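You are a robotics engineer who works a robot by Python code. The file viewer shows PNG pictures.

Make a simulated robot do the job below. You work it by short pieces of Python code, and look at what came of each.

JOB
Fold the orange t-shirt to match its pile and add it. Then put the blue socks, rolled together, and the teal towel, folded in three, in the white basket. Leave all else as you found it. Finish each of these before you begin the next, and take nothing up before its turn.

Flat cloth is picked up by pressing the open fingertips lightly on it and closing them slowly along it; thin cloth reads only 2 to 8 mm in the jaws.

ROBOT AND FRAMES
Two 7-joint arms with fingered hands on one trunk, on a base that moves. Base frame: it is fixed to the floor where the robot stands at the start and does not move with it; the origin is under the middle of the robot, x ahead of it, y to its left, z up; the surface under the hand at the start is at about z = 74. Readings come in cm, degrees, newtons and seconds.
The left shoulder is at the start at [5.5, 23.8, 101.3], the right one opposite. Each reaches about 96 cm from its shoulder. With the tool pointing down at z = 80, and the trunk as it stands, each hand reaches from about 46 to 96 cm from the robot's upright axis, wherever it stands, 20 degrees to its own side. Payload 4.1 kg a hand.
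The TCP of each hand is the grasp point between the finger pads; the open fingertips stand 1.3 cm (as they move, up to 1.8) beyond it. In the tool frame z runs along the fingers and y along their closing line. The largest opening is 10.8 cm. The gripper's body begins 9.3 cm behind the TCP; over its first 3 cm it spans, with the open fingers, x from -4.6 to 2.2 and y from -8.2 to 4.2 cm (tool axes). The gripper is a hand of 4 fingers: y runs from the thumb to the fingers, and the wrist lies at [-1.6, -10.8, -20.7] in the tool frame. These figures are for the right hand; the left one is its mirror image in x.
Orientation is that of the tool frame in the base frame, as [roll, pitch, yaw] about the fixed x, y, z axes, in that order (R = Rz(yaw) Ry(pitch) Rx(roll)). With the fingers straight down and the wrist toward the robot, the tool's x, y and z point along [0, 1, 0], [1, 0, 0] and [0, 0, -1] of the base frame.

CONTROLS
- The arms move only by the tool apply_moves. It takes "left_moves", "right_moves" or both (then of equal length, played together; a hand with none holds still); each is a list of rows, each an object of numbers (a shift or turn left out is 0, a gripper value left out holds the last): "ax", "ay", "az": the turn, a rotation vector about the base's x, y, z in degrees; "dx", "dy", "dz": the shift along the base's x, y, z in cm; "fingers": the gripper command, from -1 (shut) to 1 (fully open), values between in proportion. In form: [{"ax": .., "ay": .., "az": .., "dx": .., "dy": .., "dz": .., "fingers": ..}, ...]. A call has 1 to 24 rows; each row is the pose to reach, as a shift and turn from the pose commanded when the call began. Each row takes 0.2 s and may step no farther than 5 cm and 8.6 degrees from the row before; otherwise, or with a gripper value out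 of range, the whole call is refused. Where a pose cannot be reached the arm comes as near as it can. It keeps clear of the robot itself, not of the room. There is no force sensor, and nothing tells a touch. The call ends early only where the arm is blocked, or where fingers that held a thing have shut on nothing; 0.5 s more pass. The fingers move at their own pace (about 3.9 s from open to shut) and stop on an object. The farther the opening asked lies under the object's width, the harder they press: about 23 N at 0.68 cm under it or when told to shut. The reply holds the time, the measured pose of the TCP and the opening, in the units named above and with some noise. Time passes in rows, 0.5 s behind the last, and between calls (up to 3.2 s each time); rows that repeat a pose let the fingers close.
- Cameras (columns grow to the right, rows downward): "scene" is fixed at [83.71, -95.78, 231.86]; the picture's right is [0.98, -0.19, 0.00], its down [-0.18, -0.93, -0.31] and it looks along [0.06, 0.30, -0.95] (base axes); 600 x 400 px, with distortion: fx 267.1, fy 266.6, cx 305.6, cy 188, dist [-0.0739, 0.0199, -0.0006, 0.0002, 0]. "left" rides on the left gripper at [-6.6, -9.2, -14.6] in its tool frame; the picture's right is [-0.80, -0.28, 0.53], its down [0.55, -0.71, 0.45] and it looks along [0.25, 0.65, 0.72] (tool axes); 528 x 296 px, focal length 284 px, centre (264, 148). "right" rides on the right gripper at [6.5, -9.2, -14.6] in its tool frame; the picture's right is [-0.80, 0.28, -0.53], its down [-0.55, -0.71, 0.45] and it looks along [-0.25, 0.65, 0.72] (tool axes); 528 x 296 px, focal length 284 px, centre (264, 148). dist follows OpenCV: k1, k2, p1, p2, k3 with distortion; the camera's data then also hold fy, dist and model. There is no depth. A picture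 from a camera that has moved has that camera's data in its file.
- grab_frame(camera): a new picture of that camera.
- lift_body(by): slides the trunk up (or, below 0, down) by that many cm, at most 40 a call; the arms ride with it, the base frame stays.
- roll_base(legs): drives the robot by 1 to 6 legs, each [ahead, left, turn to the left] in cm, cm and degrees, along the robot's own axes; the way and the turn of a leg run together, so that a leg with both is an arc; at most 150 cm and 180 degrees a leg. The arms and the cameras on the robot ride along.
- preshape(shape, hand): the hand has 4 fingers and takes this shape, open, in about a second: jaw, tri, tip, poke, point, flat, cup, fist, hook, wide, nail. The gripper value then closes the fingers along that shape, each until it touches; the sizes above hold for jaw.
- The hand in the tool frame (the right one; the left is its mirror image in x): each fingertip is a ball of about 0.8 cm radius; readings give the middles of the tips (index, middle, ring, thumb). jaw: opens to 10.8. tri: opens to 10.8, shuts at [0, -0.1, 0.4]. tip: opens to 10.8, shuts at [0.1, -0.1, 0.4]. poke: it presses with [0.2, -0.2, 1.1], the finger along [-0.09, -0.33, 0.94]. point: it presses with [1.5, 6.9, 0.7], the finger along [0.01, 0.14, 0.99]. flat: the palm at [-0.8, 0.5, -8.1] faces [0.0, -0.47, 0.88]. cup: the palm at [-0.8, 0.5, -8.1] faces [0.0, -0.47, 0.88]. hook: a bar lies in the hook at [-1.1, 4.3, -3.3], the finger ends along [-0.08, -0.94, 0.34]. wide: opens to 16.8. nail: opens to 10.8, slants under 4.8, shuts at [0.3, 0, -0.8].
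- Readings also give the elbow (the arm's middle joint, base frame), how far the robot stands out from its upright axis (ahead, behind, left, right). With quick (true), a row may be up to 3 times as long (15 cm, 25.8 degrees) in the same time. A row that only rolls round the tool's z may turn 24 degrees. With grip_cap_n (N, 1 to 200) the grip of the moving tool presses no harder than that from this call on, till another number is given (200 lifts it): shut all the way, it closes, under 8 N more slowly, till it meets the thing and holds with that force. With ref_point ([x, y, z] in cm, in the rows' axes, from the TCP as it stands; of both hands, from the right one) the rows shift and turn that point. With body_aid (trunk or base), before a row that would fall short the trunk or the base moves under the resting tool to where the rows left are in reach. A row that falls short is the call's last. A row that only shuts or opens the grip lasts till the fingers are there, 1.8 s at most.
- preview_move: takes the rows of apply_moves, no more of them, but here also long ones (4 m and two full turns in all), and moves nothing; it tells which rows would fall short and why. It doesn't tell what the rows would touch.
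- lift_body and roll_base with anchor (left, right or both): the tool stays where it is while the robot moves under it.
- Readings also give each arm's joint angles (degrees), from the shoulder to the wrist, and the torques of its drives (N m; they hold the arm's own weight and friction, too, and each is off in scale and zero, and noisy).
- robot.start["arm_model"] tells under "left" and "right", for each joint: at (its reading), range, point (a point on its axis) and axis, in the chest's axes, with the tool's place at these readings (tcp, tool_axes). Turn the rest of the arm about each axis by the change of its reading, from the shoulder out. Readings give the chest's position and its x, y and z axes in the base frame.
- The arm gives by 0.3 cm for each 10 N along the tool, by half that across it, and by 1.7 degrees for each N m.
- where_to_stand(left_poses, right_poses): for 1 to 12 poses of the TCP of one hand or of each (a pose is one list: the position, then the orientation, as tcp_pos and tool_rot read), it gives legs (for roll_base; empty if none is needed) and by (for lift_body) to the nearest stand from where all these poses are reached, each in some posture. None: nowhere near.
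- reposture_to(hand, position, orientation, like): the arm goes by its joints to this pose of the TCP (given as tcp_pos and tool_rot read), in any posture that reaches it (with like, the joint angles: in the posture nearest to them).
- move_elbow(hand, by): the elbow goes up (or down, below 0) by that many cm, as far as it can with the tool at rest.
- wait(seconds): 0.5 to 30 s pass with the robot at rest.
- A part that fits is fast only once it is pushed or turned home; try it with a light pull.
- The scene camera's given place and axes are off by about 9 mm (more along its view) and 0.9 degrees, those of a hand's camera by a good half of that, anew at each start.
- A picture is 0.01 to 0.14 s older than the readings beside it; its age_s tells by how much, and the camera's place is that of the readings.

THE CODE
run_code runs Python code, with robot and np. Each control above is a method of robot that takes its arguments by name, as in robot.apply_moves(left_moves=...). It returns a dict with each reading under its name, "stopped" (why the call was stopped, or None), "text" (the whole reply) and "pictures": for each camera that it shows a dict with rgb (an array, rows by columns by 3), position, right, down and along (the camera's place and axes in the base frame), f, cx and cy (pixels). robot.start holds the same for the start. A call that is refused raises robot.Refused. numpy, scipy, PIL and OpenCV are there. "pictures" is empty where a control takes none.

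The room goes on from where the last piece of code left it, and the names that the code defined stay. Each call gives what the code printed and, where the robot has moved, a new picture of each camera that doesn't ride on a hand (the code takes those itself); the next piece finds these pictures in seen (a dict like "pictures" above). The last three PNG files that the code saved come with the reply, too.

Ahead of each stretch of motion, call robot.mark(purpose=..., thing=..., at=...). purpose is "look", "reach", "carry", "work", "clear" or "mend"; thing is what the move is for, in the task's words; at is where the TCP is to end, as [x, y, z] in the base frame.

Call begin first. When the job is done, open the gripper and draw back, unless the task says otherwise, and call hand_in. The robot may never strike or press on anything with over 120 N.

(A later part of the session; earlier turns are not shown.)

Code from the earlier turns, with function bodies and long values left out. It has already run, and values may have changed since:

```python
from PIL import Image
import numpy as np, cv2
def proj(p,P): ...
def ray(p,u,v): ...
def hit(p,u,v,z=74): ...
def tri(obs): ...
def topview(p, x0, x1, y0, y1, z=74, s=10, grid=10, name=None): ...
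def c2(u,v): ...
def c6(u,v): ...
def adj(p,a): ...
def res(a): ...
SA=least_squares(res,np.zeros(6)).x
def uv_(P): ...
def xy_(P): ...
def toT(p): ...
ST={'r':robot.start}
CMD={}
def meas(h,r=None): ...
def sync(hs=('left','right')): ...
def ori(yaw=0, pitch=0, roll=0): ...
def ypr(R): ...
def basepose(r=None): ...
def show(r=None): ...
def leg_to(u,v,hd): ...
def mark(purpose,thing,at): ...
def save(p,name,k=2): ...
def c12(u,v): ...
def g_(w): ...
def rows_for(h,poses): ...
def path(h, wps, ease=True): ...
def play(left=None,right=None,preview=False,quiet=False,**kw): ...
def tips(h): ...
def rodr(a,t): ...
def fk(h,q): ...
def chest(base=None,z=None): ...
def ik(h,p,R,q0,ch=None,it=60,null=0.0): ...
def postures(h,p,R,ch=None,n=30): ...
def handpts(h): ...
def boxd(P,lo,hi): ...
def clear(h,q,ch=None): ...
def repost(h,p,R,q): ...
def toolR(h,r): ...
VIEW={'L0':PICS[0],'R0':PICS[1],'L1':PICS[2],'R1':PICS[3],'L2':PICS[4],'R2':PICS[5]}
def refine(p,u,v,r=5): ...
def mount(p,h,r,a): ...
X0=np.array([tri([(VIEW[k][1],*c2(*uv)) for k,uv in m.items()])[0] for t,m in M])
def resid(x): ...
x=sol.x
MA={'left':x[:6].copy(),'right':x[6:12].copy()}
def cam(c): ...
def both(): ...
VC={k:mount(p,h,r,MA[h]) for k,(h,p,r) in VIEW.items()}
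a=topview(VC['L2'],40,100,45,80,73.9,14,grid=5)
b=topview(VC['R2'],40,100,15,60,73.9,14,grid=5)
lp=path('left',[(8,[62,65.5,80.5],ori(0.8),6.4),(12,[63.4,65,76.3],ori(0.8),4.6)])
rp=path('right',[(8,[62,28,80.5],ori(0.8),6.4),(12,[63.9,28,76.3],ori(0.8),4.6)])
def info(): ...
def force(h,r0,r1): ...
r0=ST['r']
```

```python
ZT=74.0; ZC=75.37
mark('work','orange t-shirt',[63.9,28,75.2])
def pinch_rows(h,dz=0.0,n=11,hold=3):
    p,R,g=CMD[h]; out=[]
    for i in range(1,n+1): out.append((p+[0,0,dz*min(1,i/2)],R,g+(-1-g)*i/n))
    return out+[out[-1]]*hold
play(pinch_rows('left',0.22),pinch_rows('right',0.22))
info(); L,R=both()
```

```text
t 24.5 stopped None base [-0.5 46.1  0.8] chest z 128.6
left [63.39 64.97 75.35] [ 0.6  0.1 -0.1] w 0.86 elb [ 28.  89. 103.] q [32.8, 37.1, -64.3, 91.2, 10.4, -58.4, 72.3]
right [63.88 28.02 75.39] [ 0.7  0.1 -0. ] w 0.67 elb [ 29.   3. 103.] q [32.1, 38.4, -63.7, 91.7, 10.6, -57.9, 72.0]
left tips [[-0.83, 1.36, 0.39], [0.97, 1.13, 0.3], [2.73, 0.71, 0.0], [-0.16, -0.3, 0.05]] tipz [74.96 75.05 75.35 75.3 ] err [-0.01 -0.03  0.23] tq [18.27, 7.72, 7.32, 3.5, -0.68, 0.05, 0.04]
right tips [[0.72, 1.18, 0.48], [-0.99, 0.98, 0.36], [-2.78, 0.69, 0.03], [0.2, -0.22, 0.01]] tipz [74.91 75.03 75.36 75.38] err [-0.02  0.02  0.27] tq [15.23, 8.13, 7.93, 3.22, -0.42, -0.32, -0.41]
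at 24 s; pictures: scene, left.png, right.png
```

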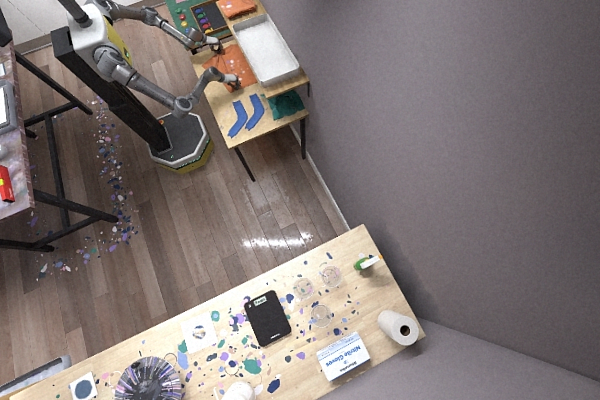

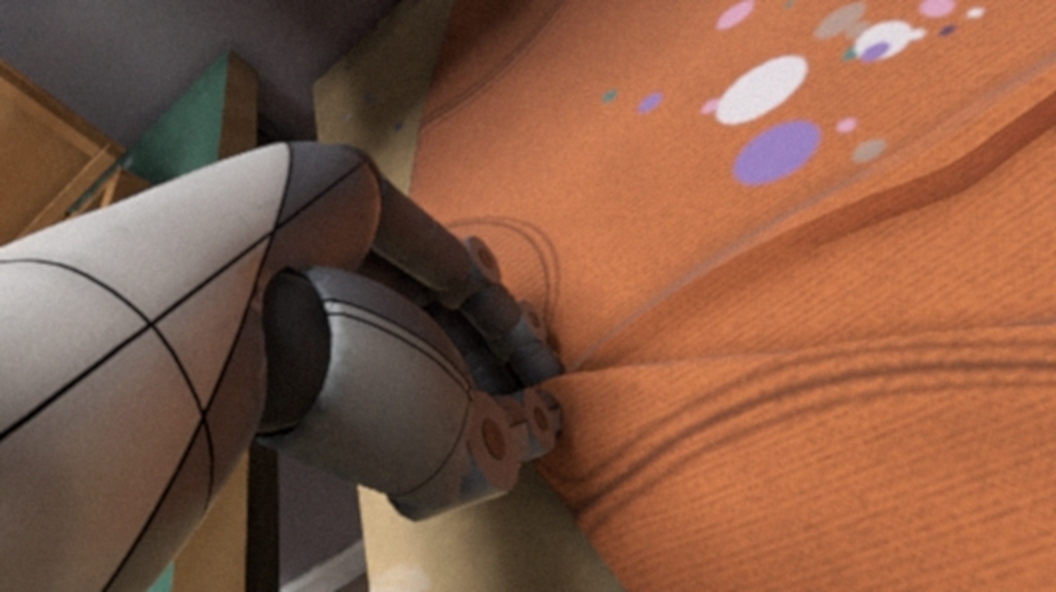

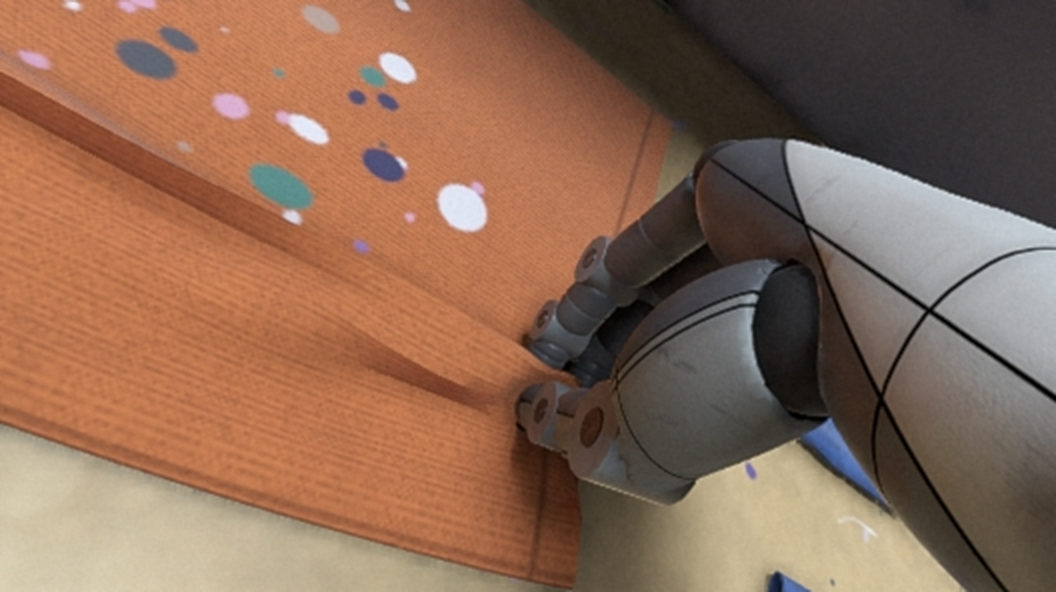

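```python
mark('work','orange t-shirt',[69,28,94])
lp=path('left',[(4,[64,65.1,79],None,None),(14,[68.5,65.3,94.5],ori(0.8,10),None)])
rp=path('right',[(4,[64.5,27.9,79],None,None),(14,[69,27.7,94.5],ori(0.8,10),None)])
q=ST['r']['right_joint angles']
for p,R,g in rp: q,e,mg,P=ik('right',p,R,q); 
print(clear('right',q),mg)
play(lp,rp); info(); L,R=both()
def scn(name='s.png',z=74):
    S=cam('scene'); topview(S,30,115,-30,100,z,8,name=name); return S
S=scn()
```

```text
(np.float64(2.9102689070697068), np.float64(18.10341906506821), array([69.00043235, 27.69859168, 94.50091013])) 36.33959415091397
t 27.8 stopped None base [-0.5 46.1  0.8] chest z 128.65
left [68.53 65.34 94.5 ] [ 0.8  9.8 -0.1] w 0.53 elb [ 32.  93. 110.] q [42.9, 45.6, -58.2, 108.2, 15.9, -70.8, 71.7]
right [68.95 27.65 94.46] [0.8 9.9 0.2] w 0.32 elb [ 33.  -0. 111.] q [41.6, 47.1, -57.1, 108.8, 16.1, -69.7, 71.0]
left tips [[-0.96, 1.31, 0.33], [1.01, 1.06, 0.36], [2.86, 0.6, -0.04], [-0.15, -0.25, 0.01]] tipz [94.4  94.32 94.64 94.45] err [0.03 0.04 0.  ] tq [23.39, 10.72, 11.55, 4.2, -1.9, 0.29, 0.09]
right tips [[0.97, 1.19, 0.37], [-0.99, 0.92, 0.45], [-2.75, 0.44, 0.03], [0.24, -0.18, 0.07]] tipz [94.3  94.17 94.5  94.36] err [-0.05 -0.05 -0.04] tq [20.28, 8.97, 11.54, 3.58, -1.31, 0.07, -0.35]
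at 29 s; pictures: scene, left.png, right.png, s.png
```

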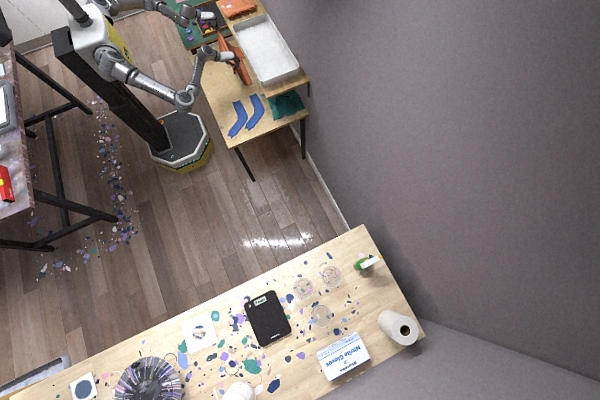

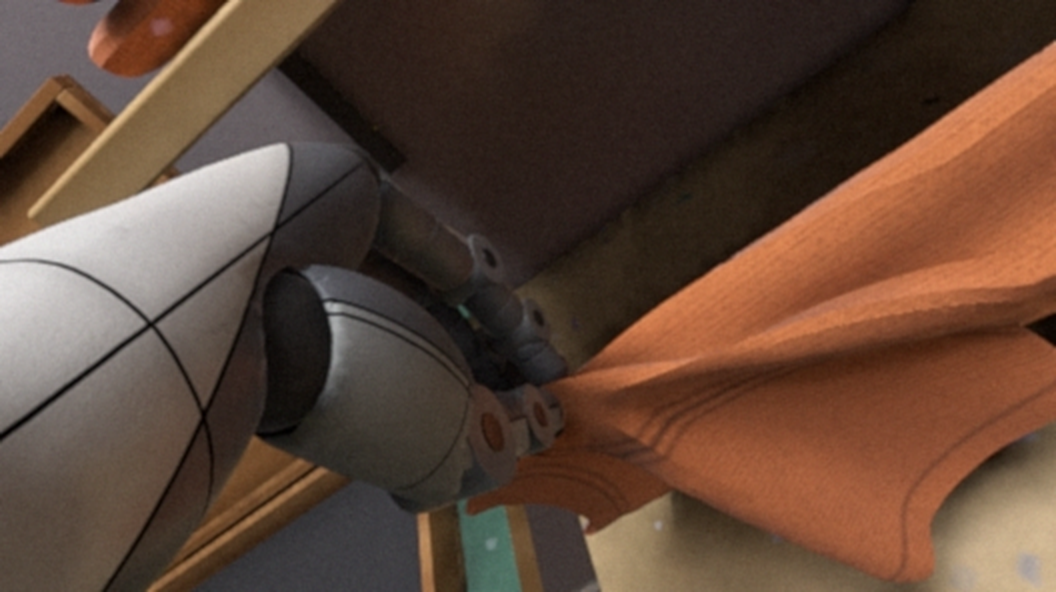

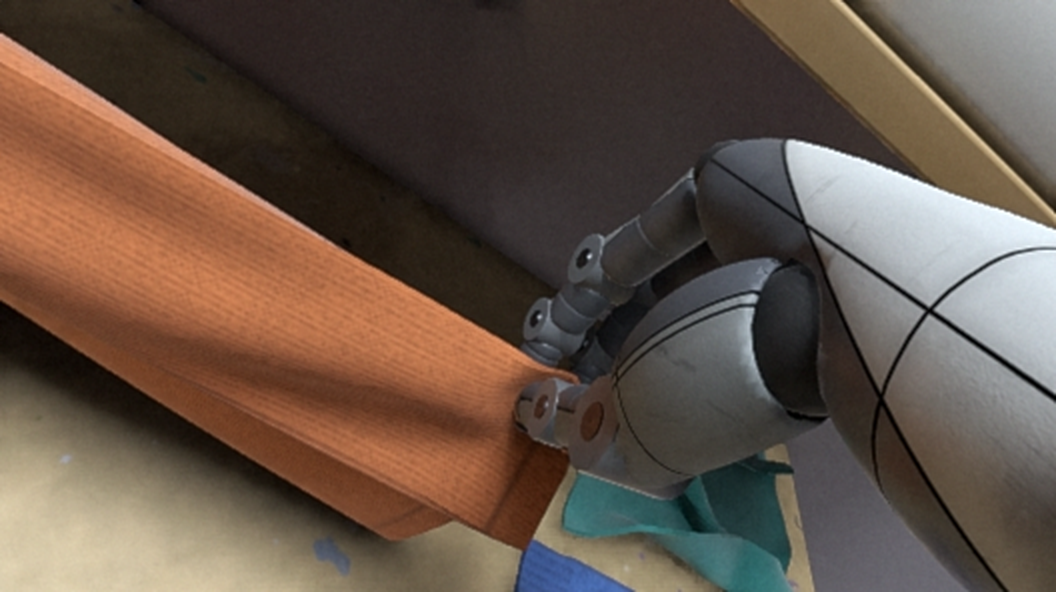

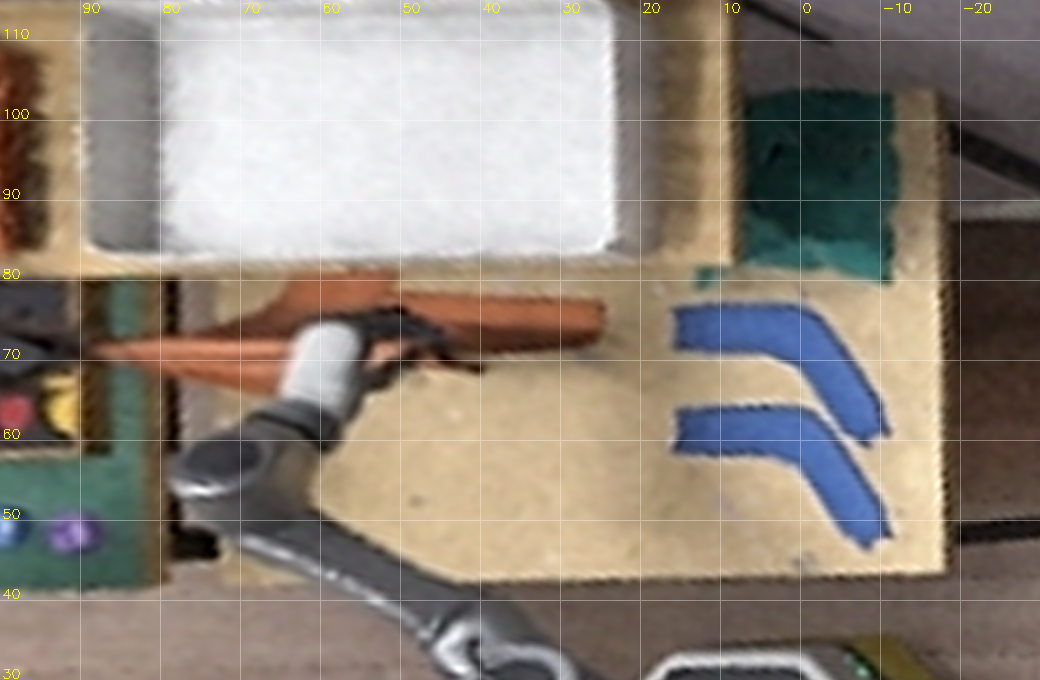

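```python
mark('work','orange t-shirt',[47.5,27.7,76.3])
W=[(5,66,91.3,24),(12,58,83.5,30),(18,51.5,78.2,30),(23,47.3,76.3,30)]
lp=path('left',[(k,[u-0.3,65.3,z],ori(0.8,pt),None) for k,u,z,pt in W])
rp=path('right',[(k,[u+0.2,27.7,z],ori(0.8,pt),None) for k,u,z,pt in W])
play(lp,rp,preview=True)
play(lp,rp); info(); L,R=both(); S=scn()
```

```text
every row is in reach
left fingertips at the last pose, as now bent (base frame): [[30.7, 74.4, 76.6], [30.0, 76.3, 76.5], [28.9, 77.8, 76.6], [29.0, 74.8, 76.2]]
right fingertips at the last pose, as now bent (base frame): [[39.9, 40.0, 76.5], [40.3, 38.0, 76.4], [40.1, 36.2, 76.5], [38.9, 38.9, 76.1]]
t 33.9 stopped None base [-0.5 46.1  0.8] chest z 128.71
left [46.97 65.28 76.26] [ 1.1 29.7 -0.3] w 0.53 elb [10. 94. 98.] q [4.4, 41.7, -65.5, 103.6, -54.2, -57.7, 103.2]
right [47.54 27.66 76.3 ] [ 0.7 29.9  0. ] w 0.3 elb [10. -1. 98.] q [2.7, 41.9, -63.1, 103.6, -55.0, -56.0, 102.6]
left tips [[-0.96, 1.31, 0.33], [1.01, 1.06, 0.36], [2.86, 0.6, -0.04], [-0.15, -0.25, 0.01]] tipz [76.63 76.47 76.58 76.13] err [-0.03 -0.02 -0.04] tq [8.52, 8.46, 5.77, 8.64, -1.14, -0.26, 0.05]
right tips [[0.71, 1.16, 0.52], [-0.99, 0.92, 0.45], [-2.75, 0.44, 0.03], [0.24, -0.18, 0.07]] tipz [76.43 76.37 76.49 76.15] err [ 0.04 -0.04  0.  ] tq [7.06, 6.93, 6.47, 7.03, -0.74, -0.57, -0.37]
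at 34 s; pictures: scene, left.png, right.png, s.png
```

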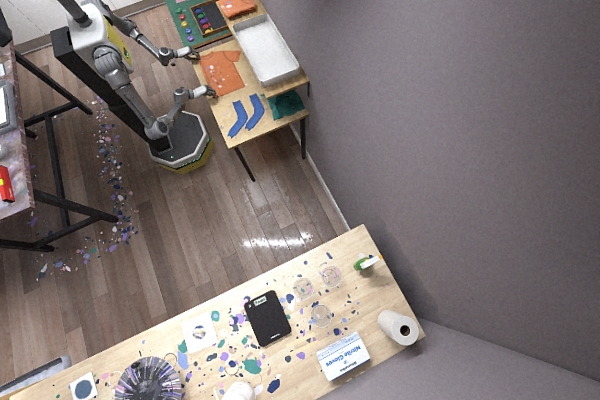

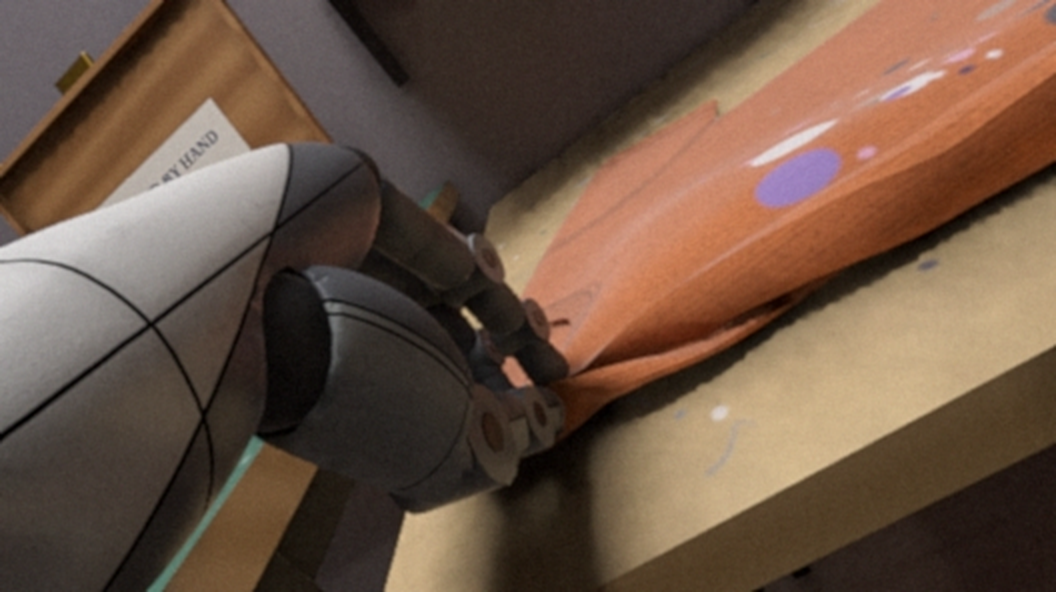

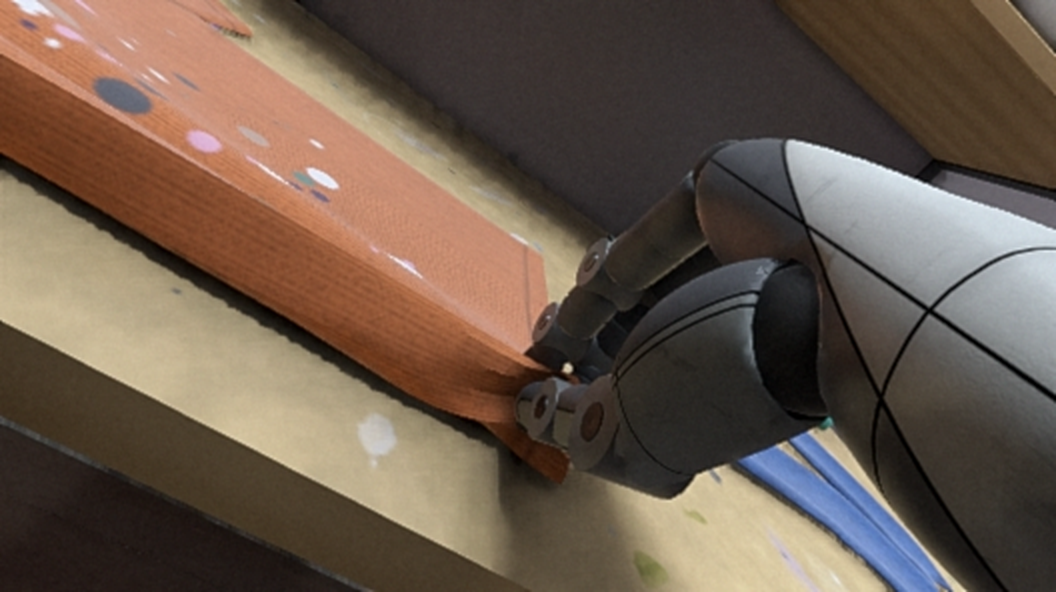

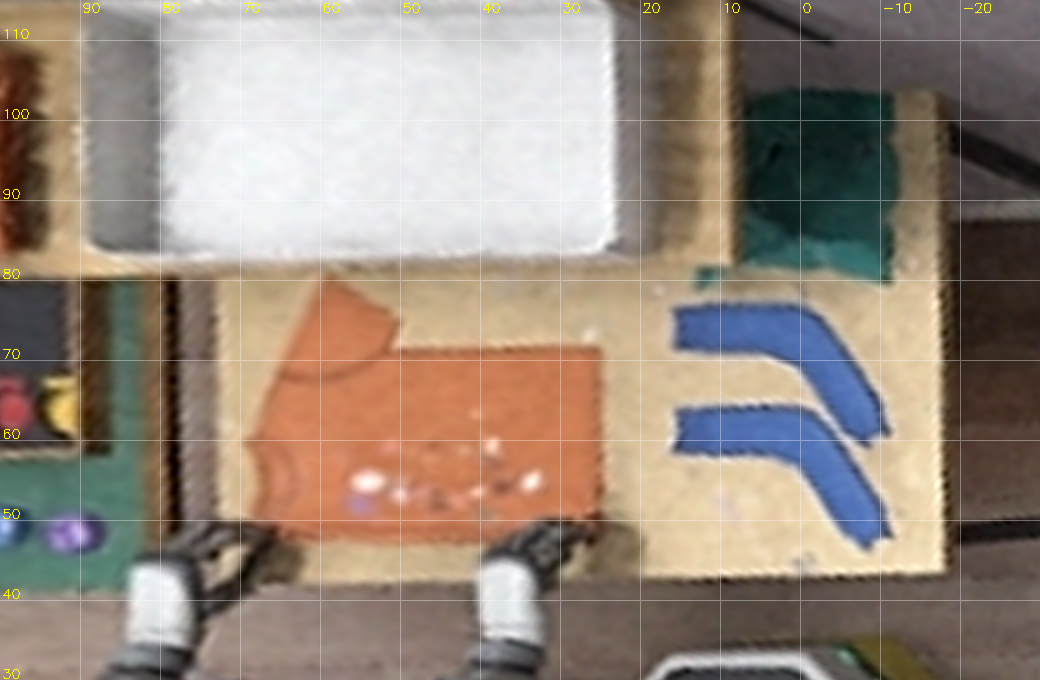

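```python
print('grey',tri([(R,*c2(122,95)),(L,*c2(1056,12))]))
print('white2',tri([(R,*c2(12,3)),(L,*c2(912,86))]))
Image.fromarray(np.hstack([L['rgb'][0:120,350:528],R['rgb'][0:120,0:178]])).resize((356*4,480),Image.BICUBIC).save('a.png')
for nm,(c,u,v) in dict(hemfar=(R,542,252),flapcorner=(R,563,482),bottom=(R,300,335),bottom2=(R,10,160),lb=(L,830,275),lb2=(L,1050,172),sleeve=(L,716,100)).items(): print(nm,hit(c,*c2(u,v),74.2).round(1))
Image.fromarray(S['rgb']).crop((180,30,260,110)).resize((960,960),Image.BICUBIC).save('b.png')
```

```text
grey (array([52.75911324, 44.81574013, 75.34719207]), array([0.17, 0.17]))
white2 (array([53.25429509, 49.06608517, 75.76337085]), array([0.19, 0.19]))
hemfar [73.5 25.3 74.2]
flapcorner [47.8 25.3 74.2]
bottom [47.3 35.3 74.2]
bottom2 [47.4 43.9 74.2]
lb [48.6 55.3 74.2]
lb2 [47.4 49.7 74.2]
sleeve [76.4 50.5 74.2]
at 34 s; pictures: a.png, b.png
```

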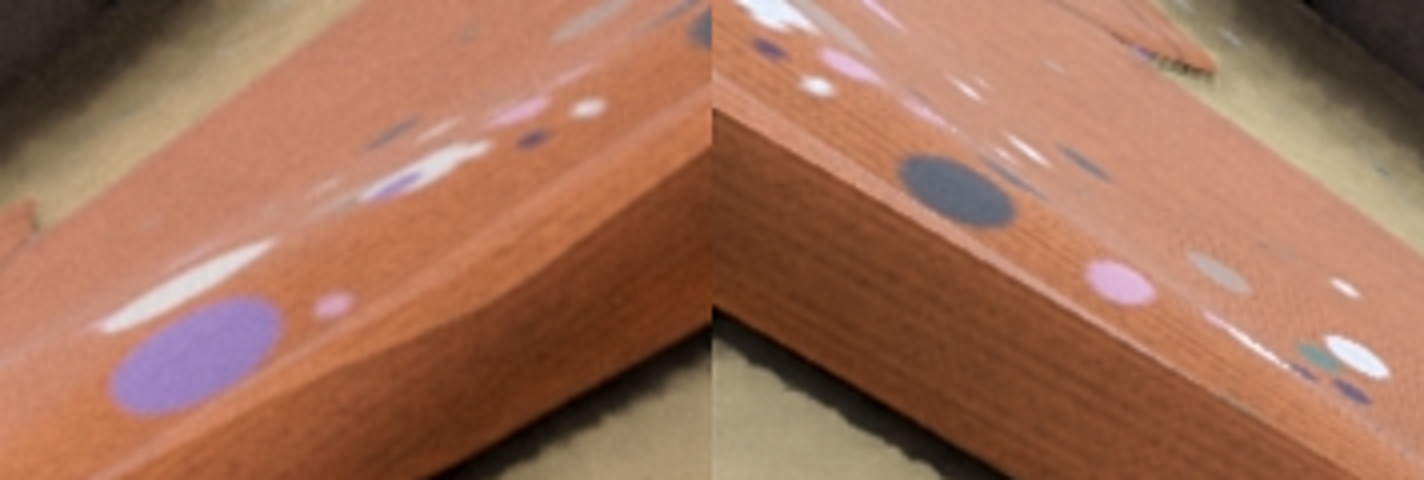

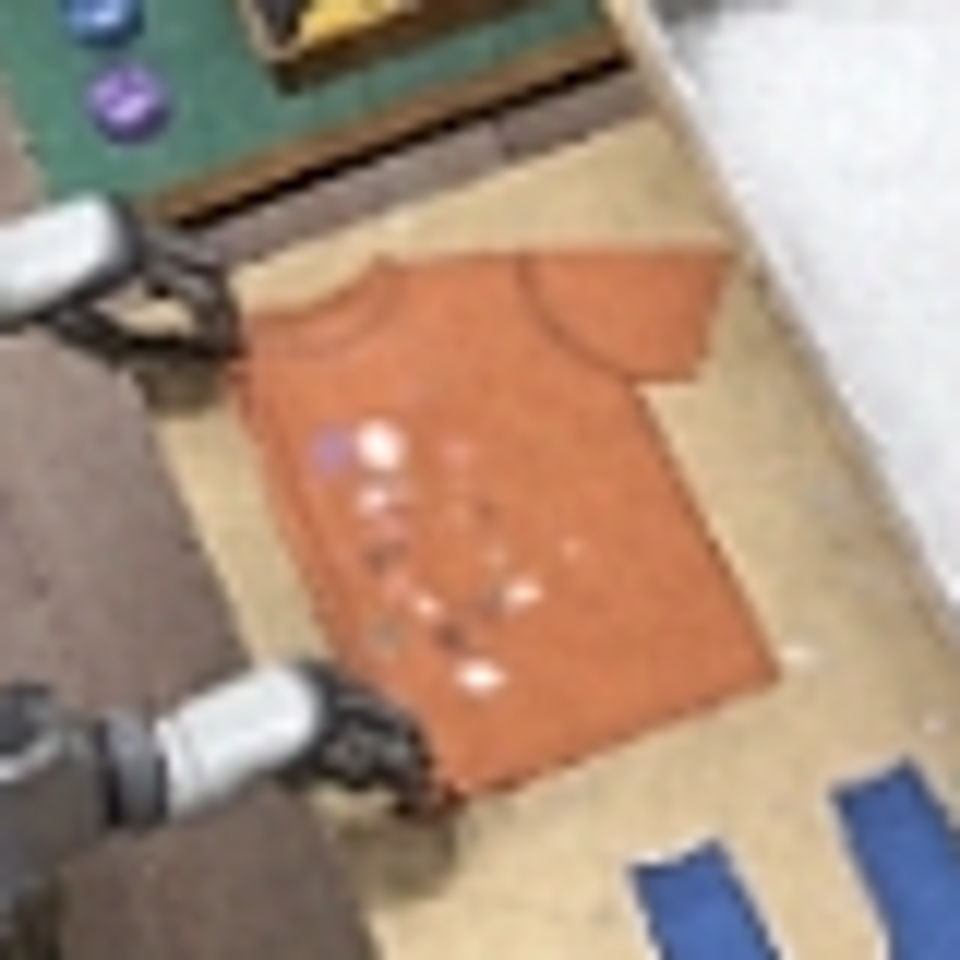

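```python
mark('clear','orange t-shirt',[52,28,84])
lp=path('left',[(5,[46.9,65.3,76.5],None,2.6),(9,[45,65.5,79.5],ori(0.8,24),4.6),(16,[52,65.5,84],ori(0.8,0),4.6)])
rp=path('right',[(5,[47.4,27.7,76.5],None,2.6),(9,[45.5,27.5,79.5],ori(0.8,24),4.6),(16,[52,27.7,84],ori(0.8,0),4.6)])
play(lp,rp); L,R=both()
def tv2(L,R,u0=40,u1=90,z=74.5,name='a.png',vl=(42,78),vr=(18,56),s=15):
    a=topview(L,u0,u1,*vl,z,s,grid=5); b=topview(R,u0,u1,*vr,z,s,grid=5); Image.fromarray(np.hstack([a,b])).save(name)
tv2(L,R)
```

```text
t 38.7 stopped None base [-0.5 46.1  0.8] chest z 128.62
left [51.94 65.55 84.02] [ 0.7 -0.  -0.1] w 4.41 elb [ 22.  95. 104.] q [24.1, 46.7, -60.6, 122.0, 7.1, -77.1, 74.5]
right [51.91 27.68 84.02] [0.9 0.  0.1] w 4.52 elb [ 22.  -3. 104.] q [21.9, 47.0, -58.8, 122.9, 6.5, -76.9, 73.1]
at 39 s; pictures: scene, left.png, right.png, a.png
```

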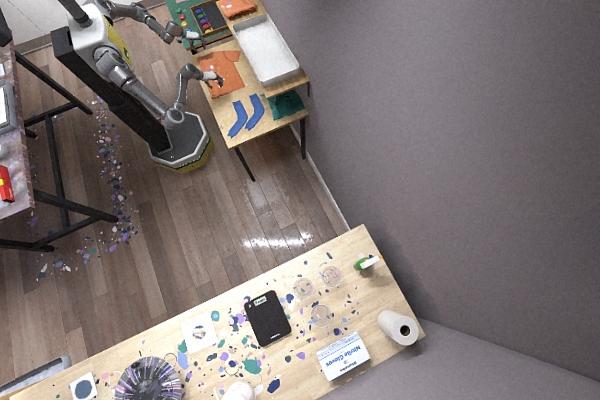

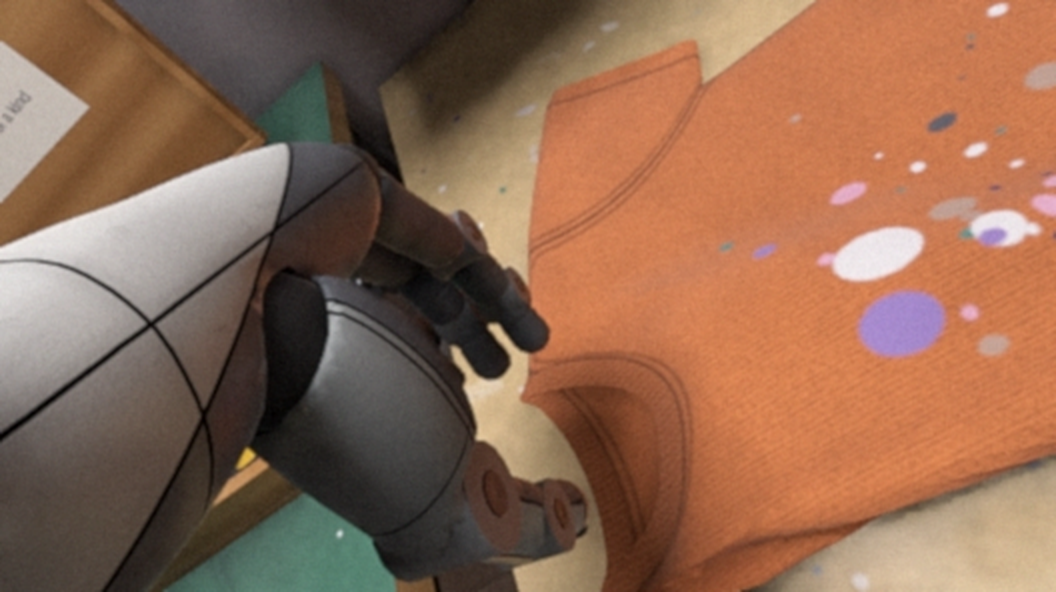

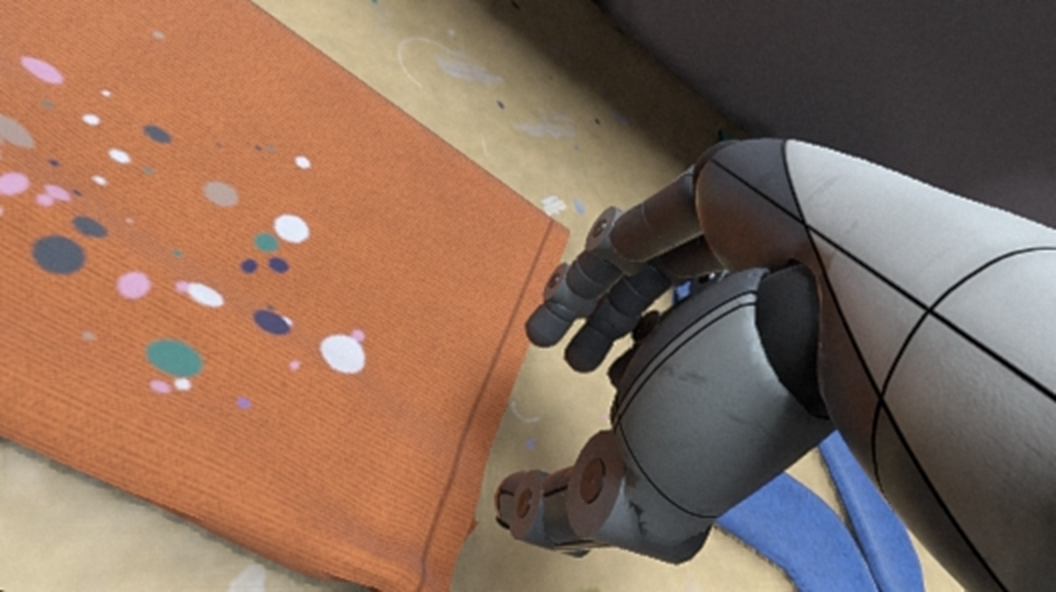

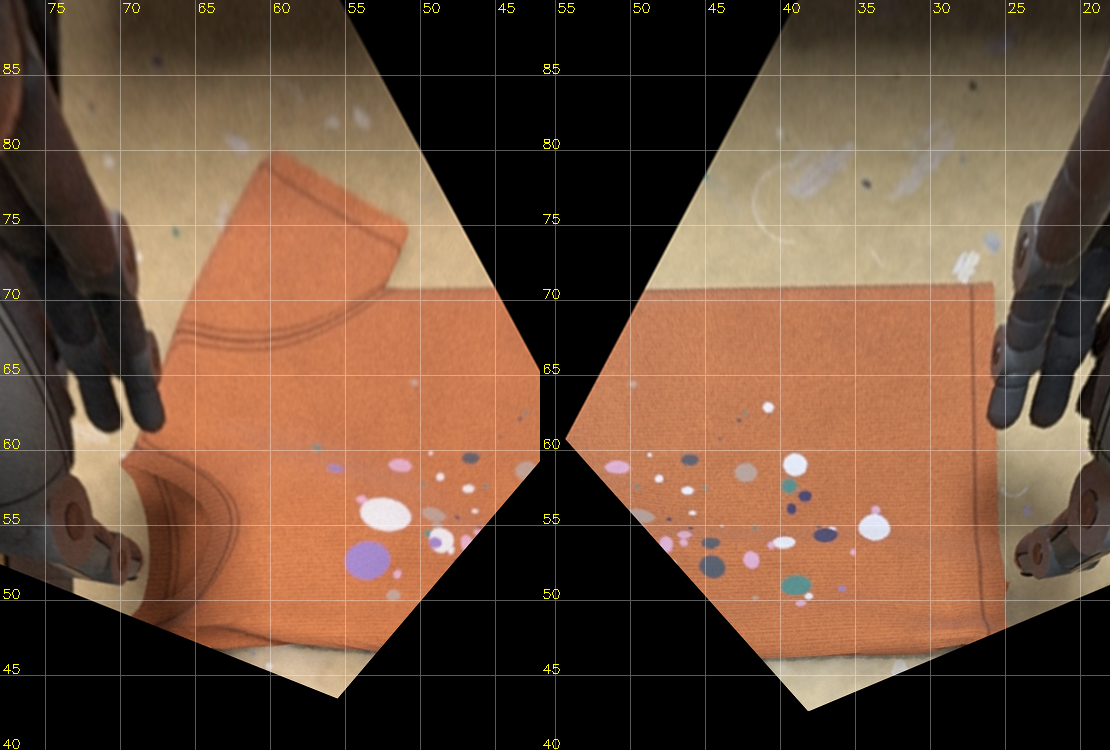

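```python
mark('reach','orange t-shirt',[63.4,28.4,75.15])
lp=path('left',[(6,[62.3,64.6,78.5],ori(0.8),None),(10,[63.0,64.5,75.12],None,None)])
rp=path('right',[(6,[62.7,28.3,78.5],ori(0.8),None),(10,[63.4,28.4,75.12],None,None)])
def addpinch(p,n=11,hold=3):
    P,R,g=p[-1]; return p+[(P,R,g+(-1-g)*i/n) for i in range(1,n+1)]+[(P,R,-1.0)]*hold
play(addpinch(lp),addpinch(rp)); info(); L,R=both()
```

```text
t 44.4 stopped None base [-0.5 46.1  0.8] chest z 128.71
left [63.05 64.54 75.35] [ 0.7  0.1 -0.1] w 0.78 elb [ 27.  89. 102.] q [31.2, 35.7, -62.2, 91.4, 9.2, -59.5, 70.7]
right [63.41 28.4  75.35] [0.9 0.2 0.2] w 0.67 elb [ 28.   4. 102.] q [29.4, 36.5, -59.8, 92.0, 9.2, -58.9, 68.6]
left tips [[-1.03, 1.2, 0.38], [0.9, 1.25, 0.35], [2.81, 0.86, 0.14], [-0.28, -0.34, 0.08]] tipz [74.97 75.   75.21 75.27] err [0.05 0.04 0.23] tq [17.89, 7.55, 7.03, 4.96, -0.7, 0.16, 0.03]
right tips [[0.89, 0.93, 0.37], [-1.02, 0.93, 0.28], [-2.75, 0.62, 0.04], [0.19, -0.25, 0.05]] tipz [74.99 75.07 75.3  75.3 ] err [ 0.01 -0.    0.23] tq [14.85, 6.77, 7.57, 3.91, -0.37, -0.17, -0.37]
at 44 s; pictures: scene, left.png, right.png
```

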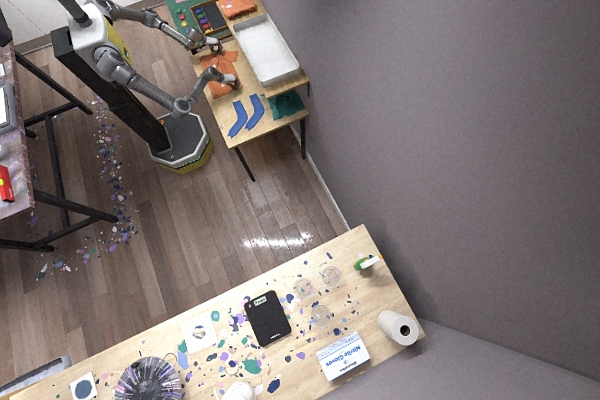

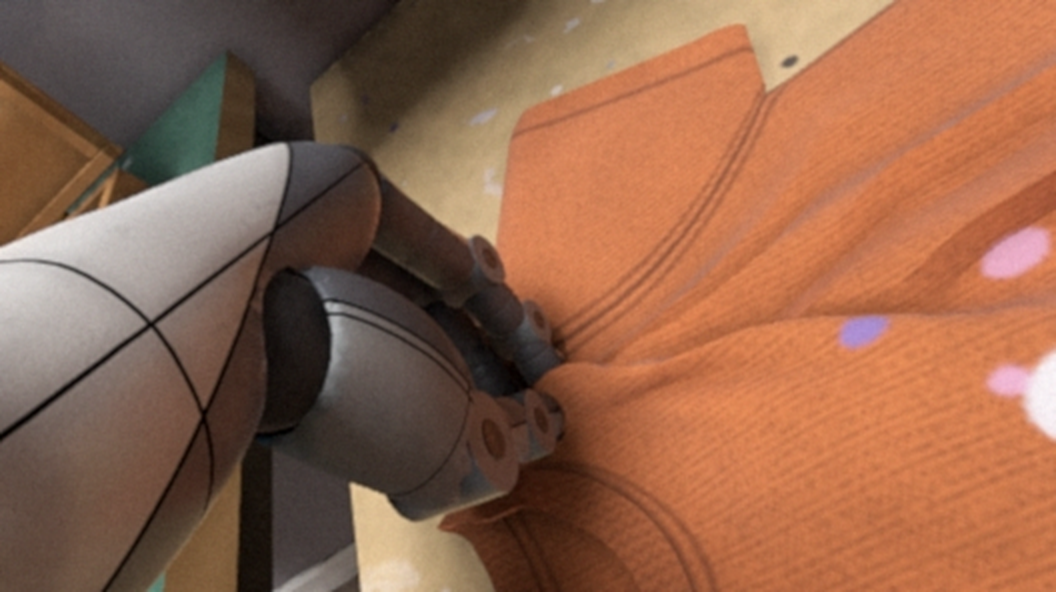

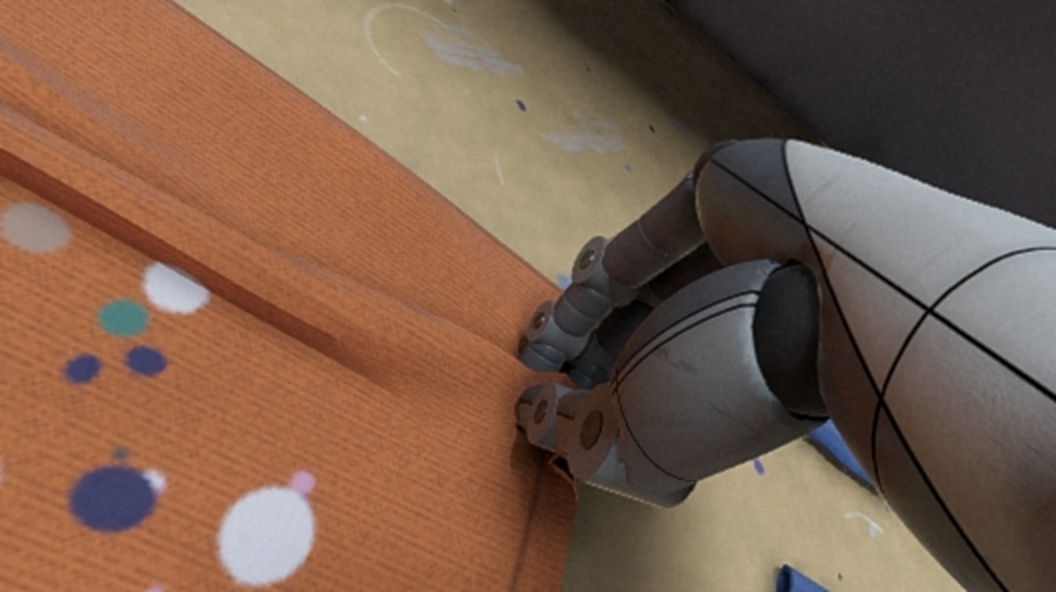

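```python
mark('work','orange t-shirt',[50,28.2,92])
W=[(4,62.3,79.5,-2),(10,57,87.5,-10),(16,49.5,92,-18)]
lp=path('left',[(k,[u-0.2,64.8,z],ori(0.8,pt),None) for k,u,z,pt in W])
rp=path('right',[(k,[u+0.2,28.1,z],ori(0.8,pt),None) for k,u,z,pt in W])
def simul(h,p,ch=None,q=None):
    q=ST['r'][h+'_joint angles'] if q is None else q; M=[];C=[];E=[]
    for P,R,g in p:
        q,e,mg,_=ik(h,P,R,q,ch); M.append(mg);E.append(e);C.append(clear(h,q,ch)[0])
    print(h,'margin',round(min(M)),'err',round(max(E),2),'shelf',round(min(C),1),'q',q.round(0)); return q
simul('left',lp);simul('right',rp)
play(lp,rp); L,R=both(); S=cam('scene')
def zs(S,name='s.png',box=(180,20,290,130)): Image.fromarray(S['rgb']).crop(box).resize(((box[2]-box[0])*9,(box[3]-box[1])*9),Image.BICUBIC).save(name)
zs(S)
```

```text
left margin 14 err 0.0 shelf 14.4 q [ 36.  49. -54. 130.  40. -94.  74.]
right margin 14 err 0.0 shelf 14.0 q [ 34.  49. -52. 130.  40. -95.  72.]
t 48.1 stopped None base [-0.5 46.1  0.8] chest z 128.59
left [49.34 64.79 92.03] [  0.8 -18.2  -0.2] w 0.42 elb [ 28.  96. 109.] q [36.1, 49.4, -54.1, 130.4, 40.4, -94.4, 74.1]
right [49.71 28.01 91.99] [  0.8 -17.8  -0.1] w 0.08 elb [ 29.  -3. 109.] q [34.2, 50.2, -52.4, 131.0, 39.6, -94.4, 72.7]
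at 49 s; pictures: scene, left.png, right.png, s.png
```

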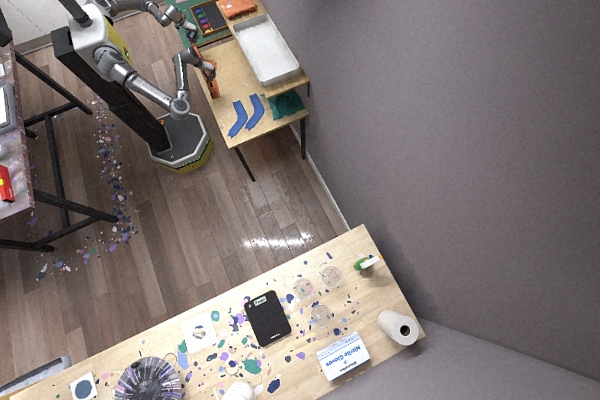

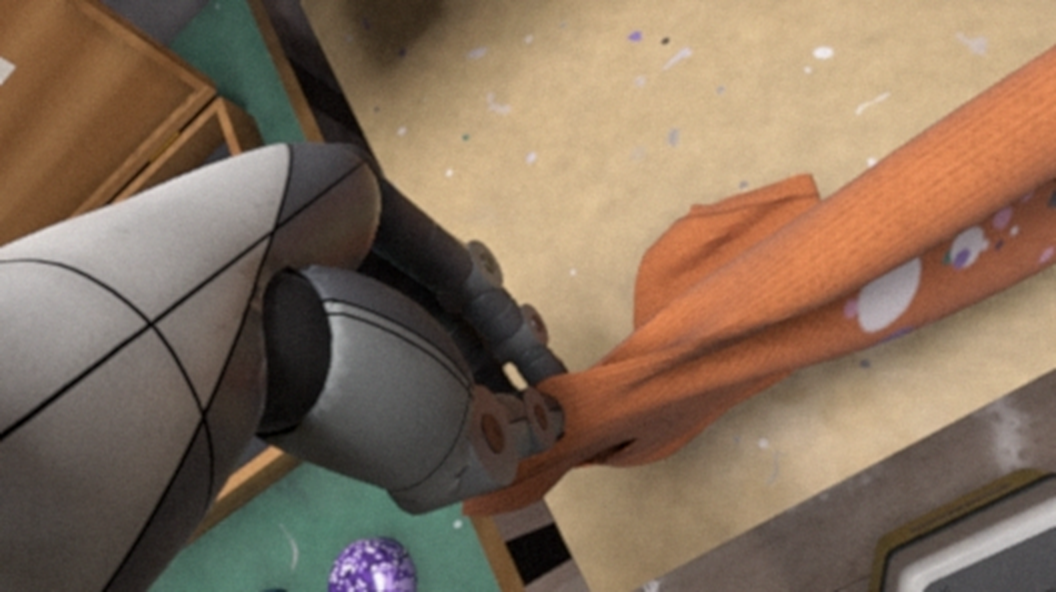

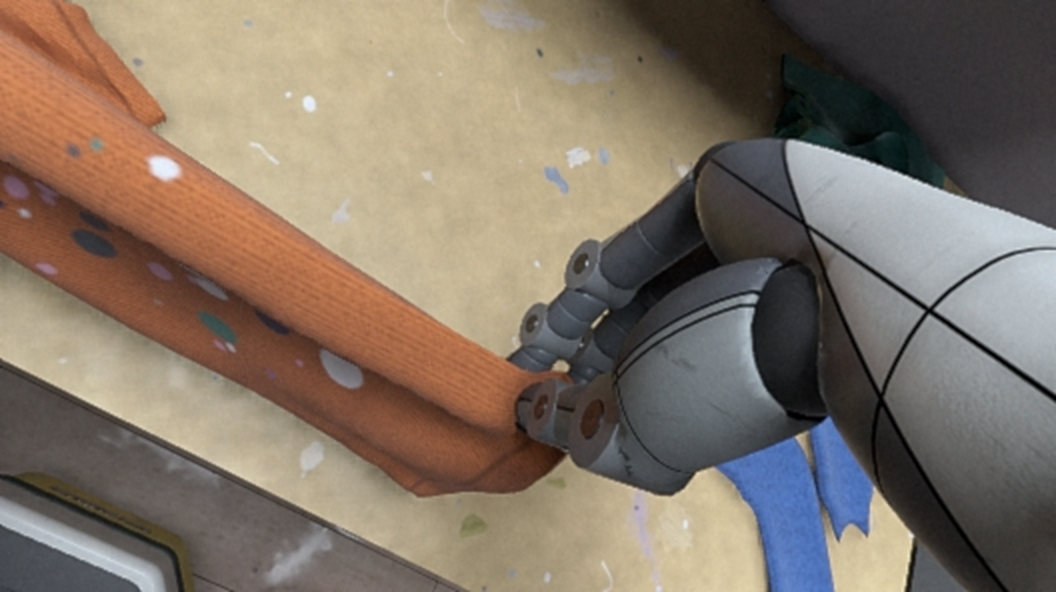

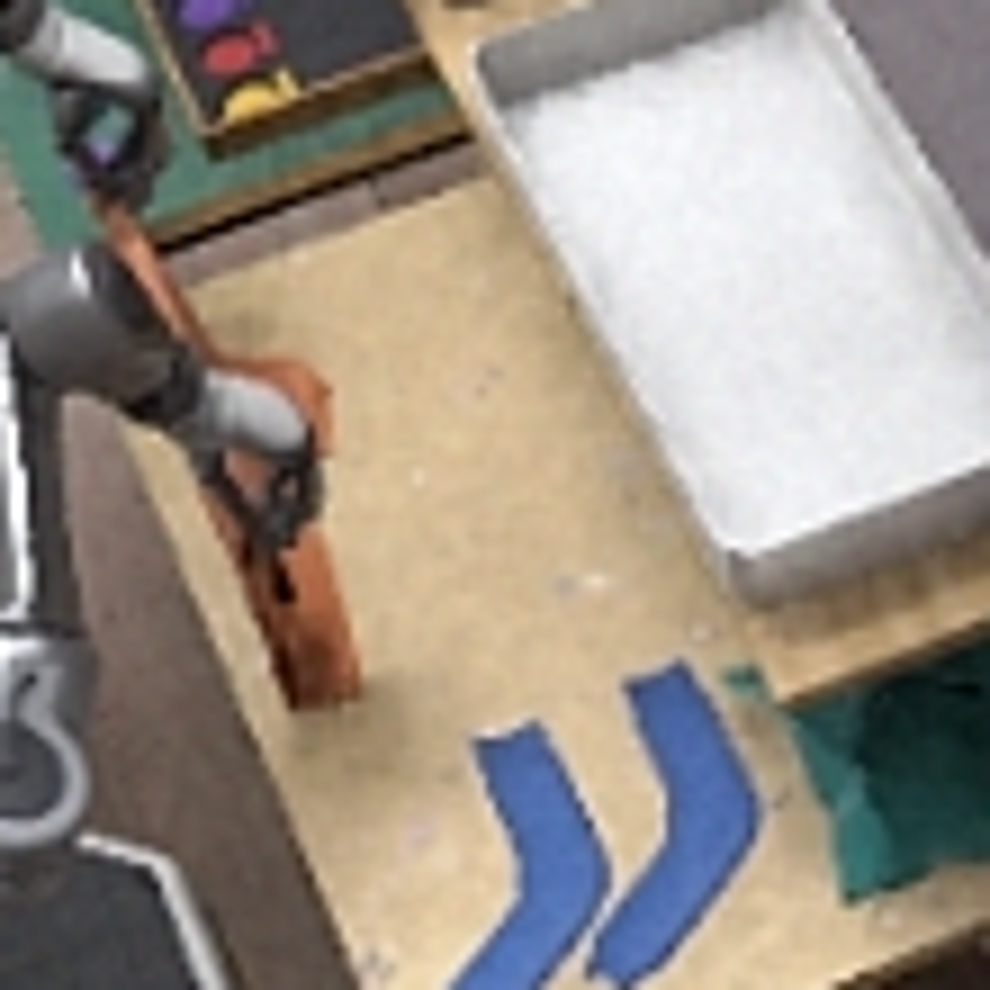

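```python
print(tri([(L,*c2(808,176)),(R,*c2(165,120))]))
print(tri([(L,*c2(692,207)),(R,*c2(68,0))]))
print('white',tri([(L,*c2(823,52)),(R,*c2(309,103))]))
for u,v in [(357,690),(290,705),(330,395),(300,362)]: print(hit(S,180+(u+.5)/9-.5,20+(v+.5)/9-.5,74.3).round(1))
print(hit(R,*c2(415,495),75).round(1),hit(R,*c2(0,255),75).round(1),hit(L,*c2(650,462),75).round(1))
Image.fromarray(np.hstack([L['rgb'][70:190,300:440],R['rgb'][0:120,0:140]])).resize((280*5,600),Image.BICUBIC).save('a.png')
info()
```

```text
(array([57.23342256, 49.52122511, 73.21456319]), array([0.1, 0.1]))
(array([59.0158344 , 55.98873548, 75.31340279]), array([0., 0.]))
white (array([63.43798157, 44.37075534, 73.30467912]), array([0.01, 0.01]))
[51.7 24.6 74.3]
[46.3 25.7 74.3]
[59.4 55.  74.3]
[58.2 59.7 74.3]
[46.1 26.  75. ] [46.4 49.6 75. ] [47.5 66.  75. ]
left tips [[-0.85, 1.16, 0.43], [1.08, 1.04, 0.47], [2.8, 0.44, 0.04], [-0.24, -0.35, 0.03]] tipz [91.26 91.25 91.84 92.11] err [ 0.04 -0.01  0.03] tq [19.95, 9.56, 10.17, 4.4, -1.49, 0.09, 0.0]
right tips [[1.02, 0.98, 0.4], [-0.97, 0.8, 0.51], [-2.74, 0.32, -0.08], [0.25, -0.19, 0.07]] tipz [91.31 91.26 91.97 91.98] err [ 0.01 -0.09 -0.01] tq [16.34, 8.48, 10.09, 4.07, -1.07, -0.22, -0.4]
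at 49 s; pictures: a.png
```

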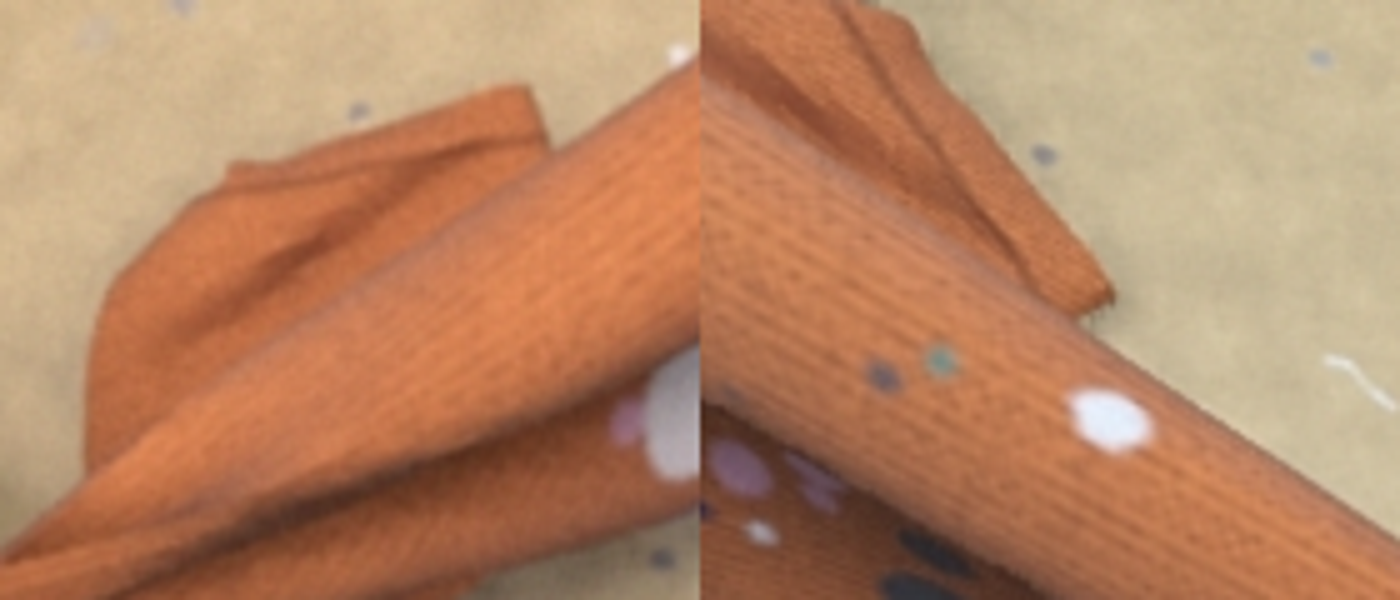

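```python
mark('work','orange t-shirt',[62.5,28.1,76.4])
W=[(4,50.6,89.3,-26),(11,56,84,-30),(17,60.3,79.3,-30),(21,62.4,76.5,-30)]
lp=path('left',[(k,[u-0.2,64.8,z],ori(0.8,pt),None) for k,u,z,pt in W])
rp=path('right',[(k,[u+0.2,28.1,z],ori(0.8,pt),None) for k,u,z,pt in W])
simul('left',lp);simul('right',rp)
play(lp,rp); info(); L,R=both(); S=scn()
```

```text
left margin 15 err 0.0 shelf 7.6 q [ 44.  32. -60.  79.  50. -75.  51.]
right margin 14 err 0.0 shelf 7.2 q [ 43.  33. -58.  79.  49. -76.  50.]
t 53.3 stopped None base [-0.5 46.1  0.8] chest z 128.6
left [62.21 64.85 76.49] [  0.7 -30.1   0. ] w 0.4 elb [ 35.  85. 106.] q [43.9, 32.1, -58.9, 79.9, 49.1, -76.4, 51.0]
right [62.61 28.08 76.55] [  1.  -30.1   0. ] w 0.06 elb [ 35.   7. 106.] q [43.0, 33.3, -57.9, 80.6, 49.1, -76.5, 50.0]
left tips [[-0.84, 1.06, 0.38], [1.08, 1.04, 0.47], [2.8, 0.44, 0.04], [-0.24, -0.35, 0.03]] tipz [75.63 75.56 76.23 76.64] err [ 0.01  0.05 -0.01] tq [25.94, 9.1, 9.5, 4.9, -1.42, 0.17, 0.09]
right tips [[1.12, 0.89, 0.46], [-0.87, 0.85, 0.42], [-2.74, 0.32, -0.08], [0.25, -0.19, 0.07]] tipz [75.71 75.76 76.46 76.58] err [ 0.01 -0.02  0.05] tq [21.26, 8.28, 9.73, 4.35, -0.97, -0.07, -0.33]
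at 54 s; pictures: scene, left.png, right.png, s.png
```

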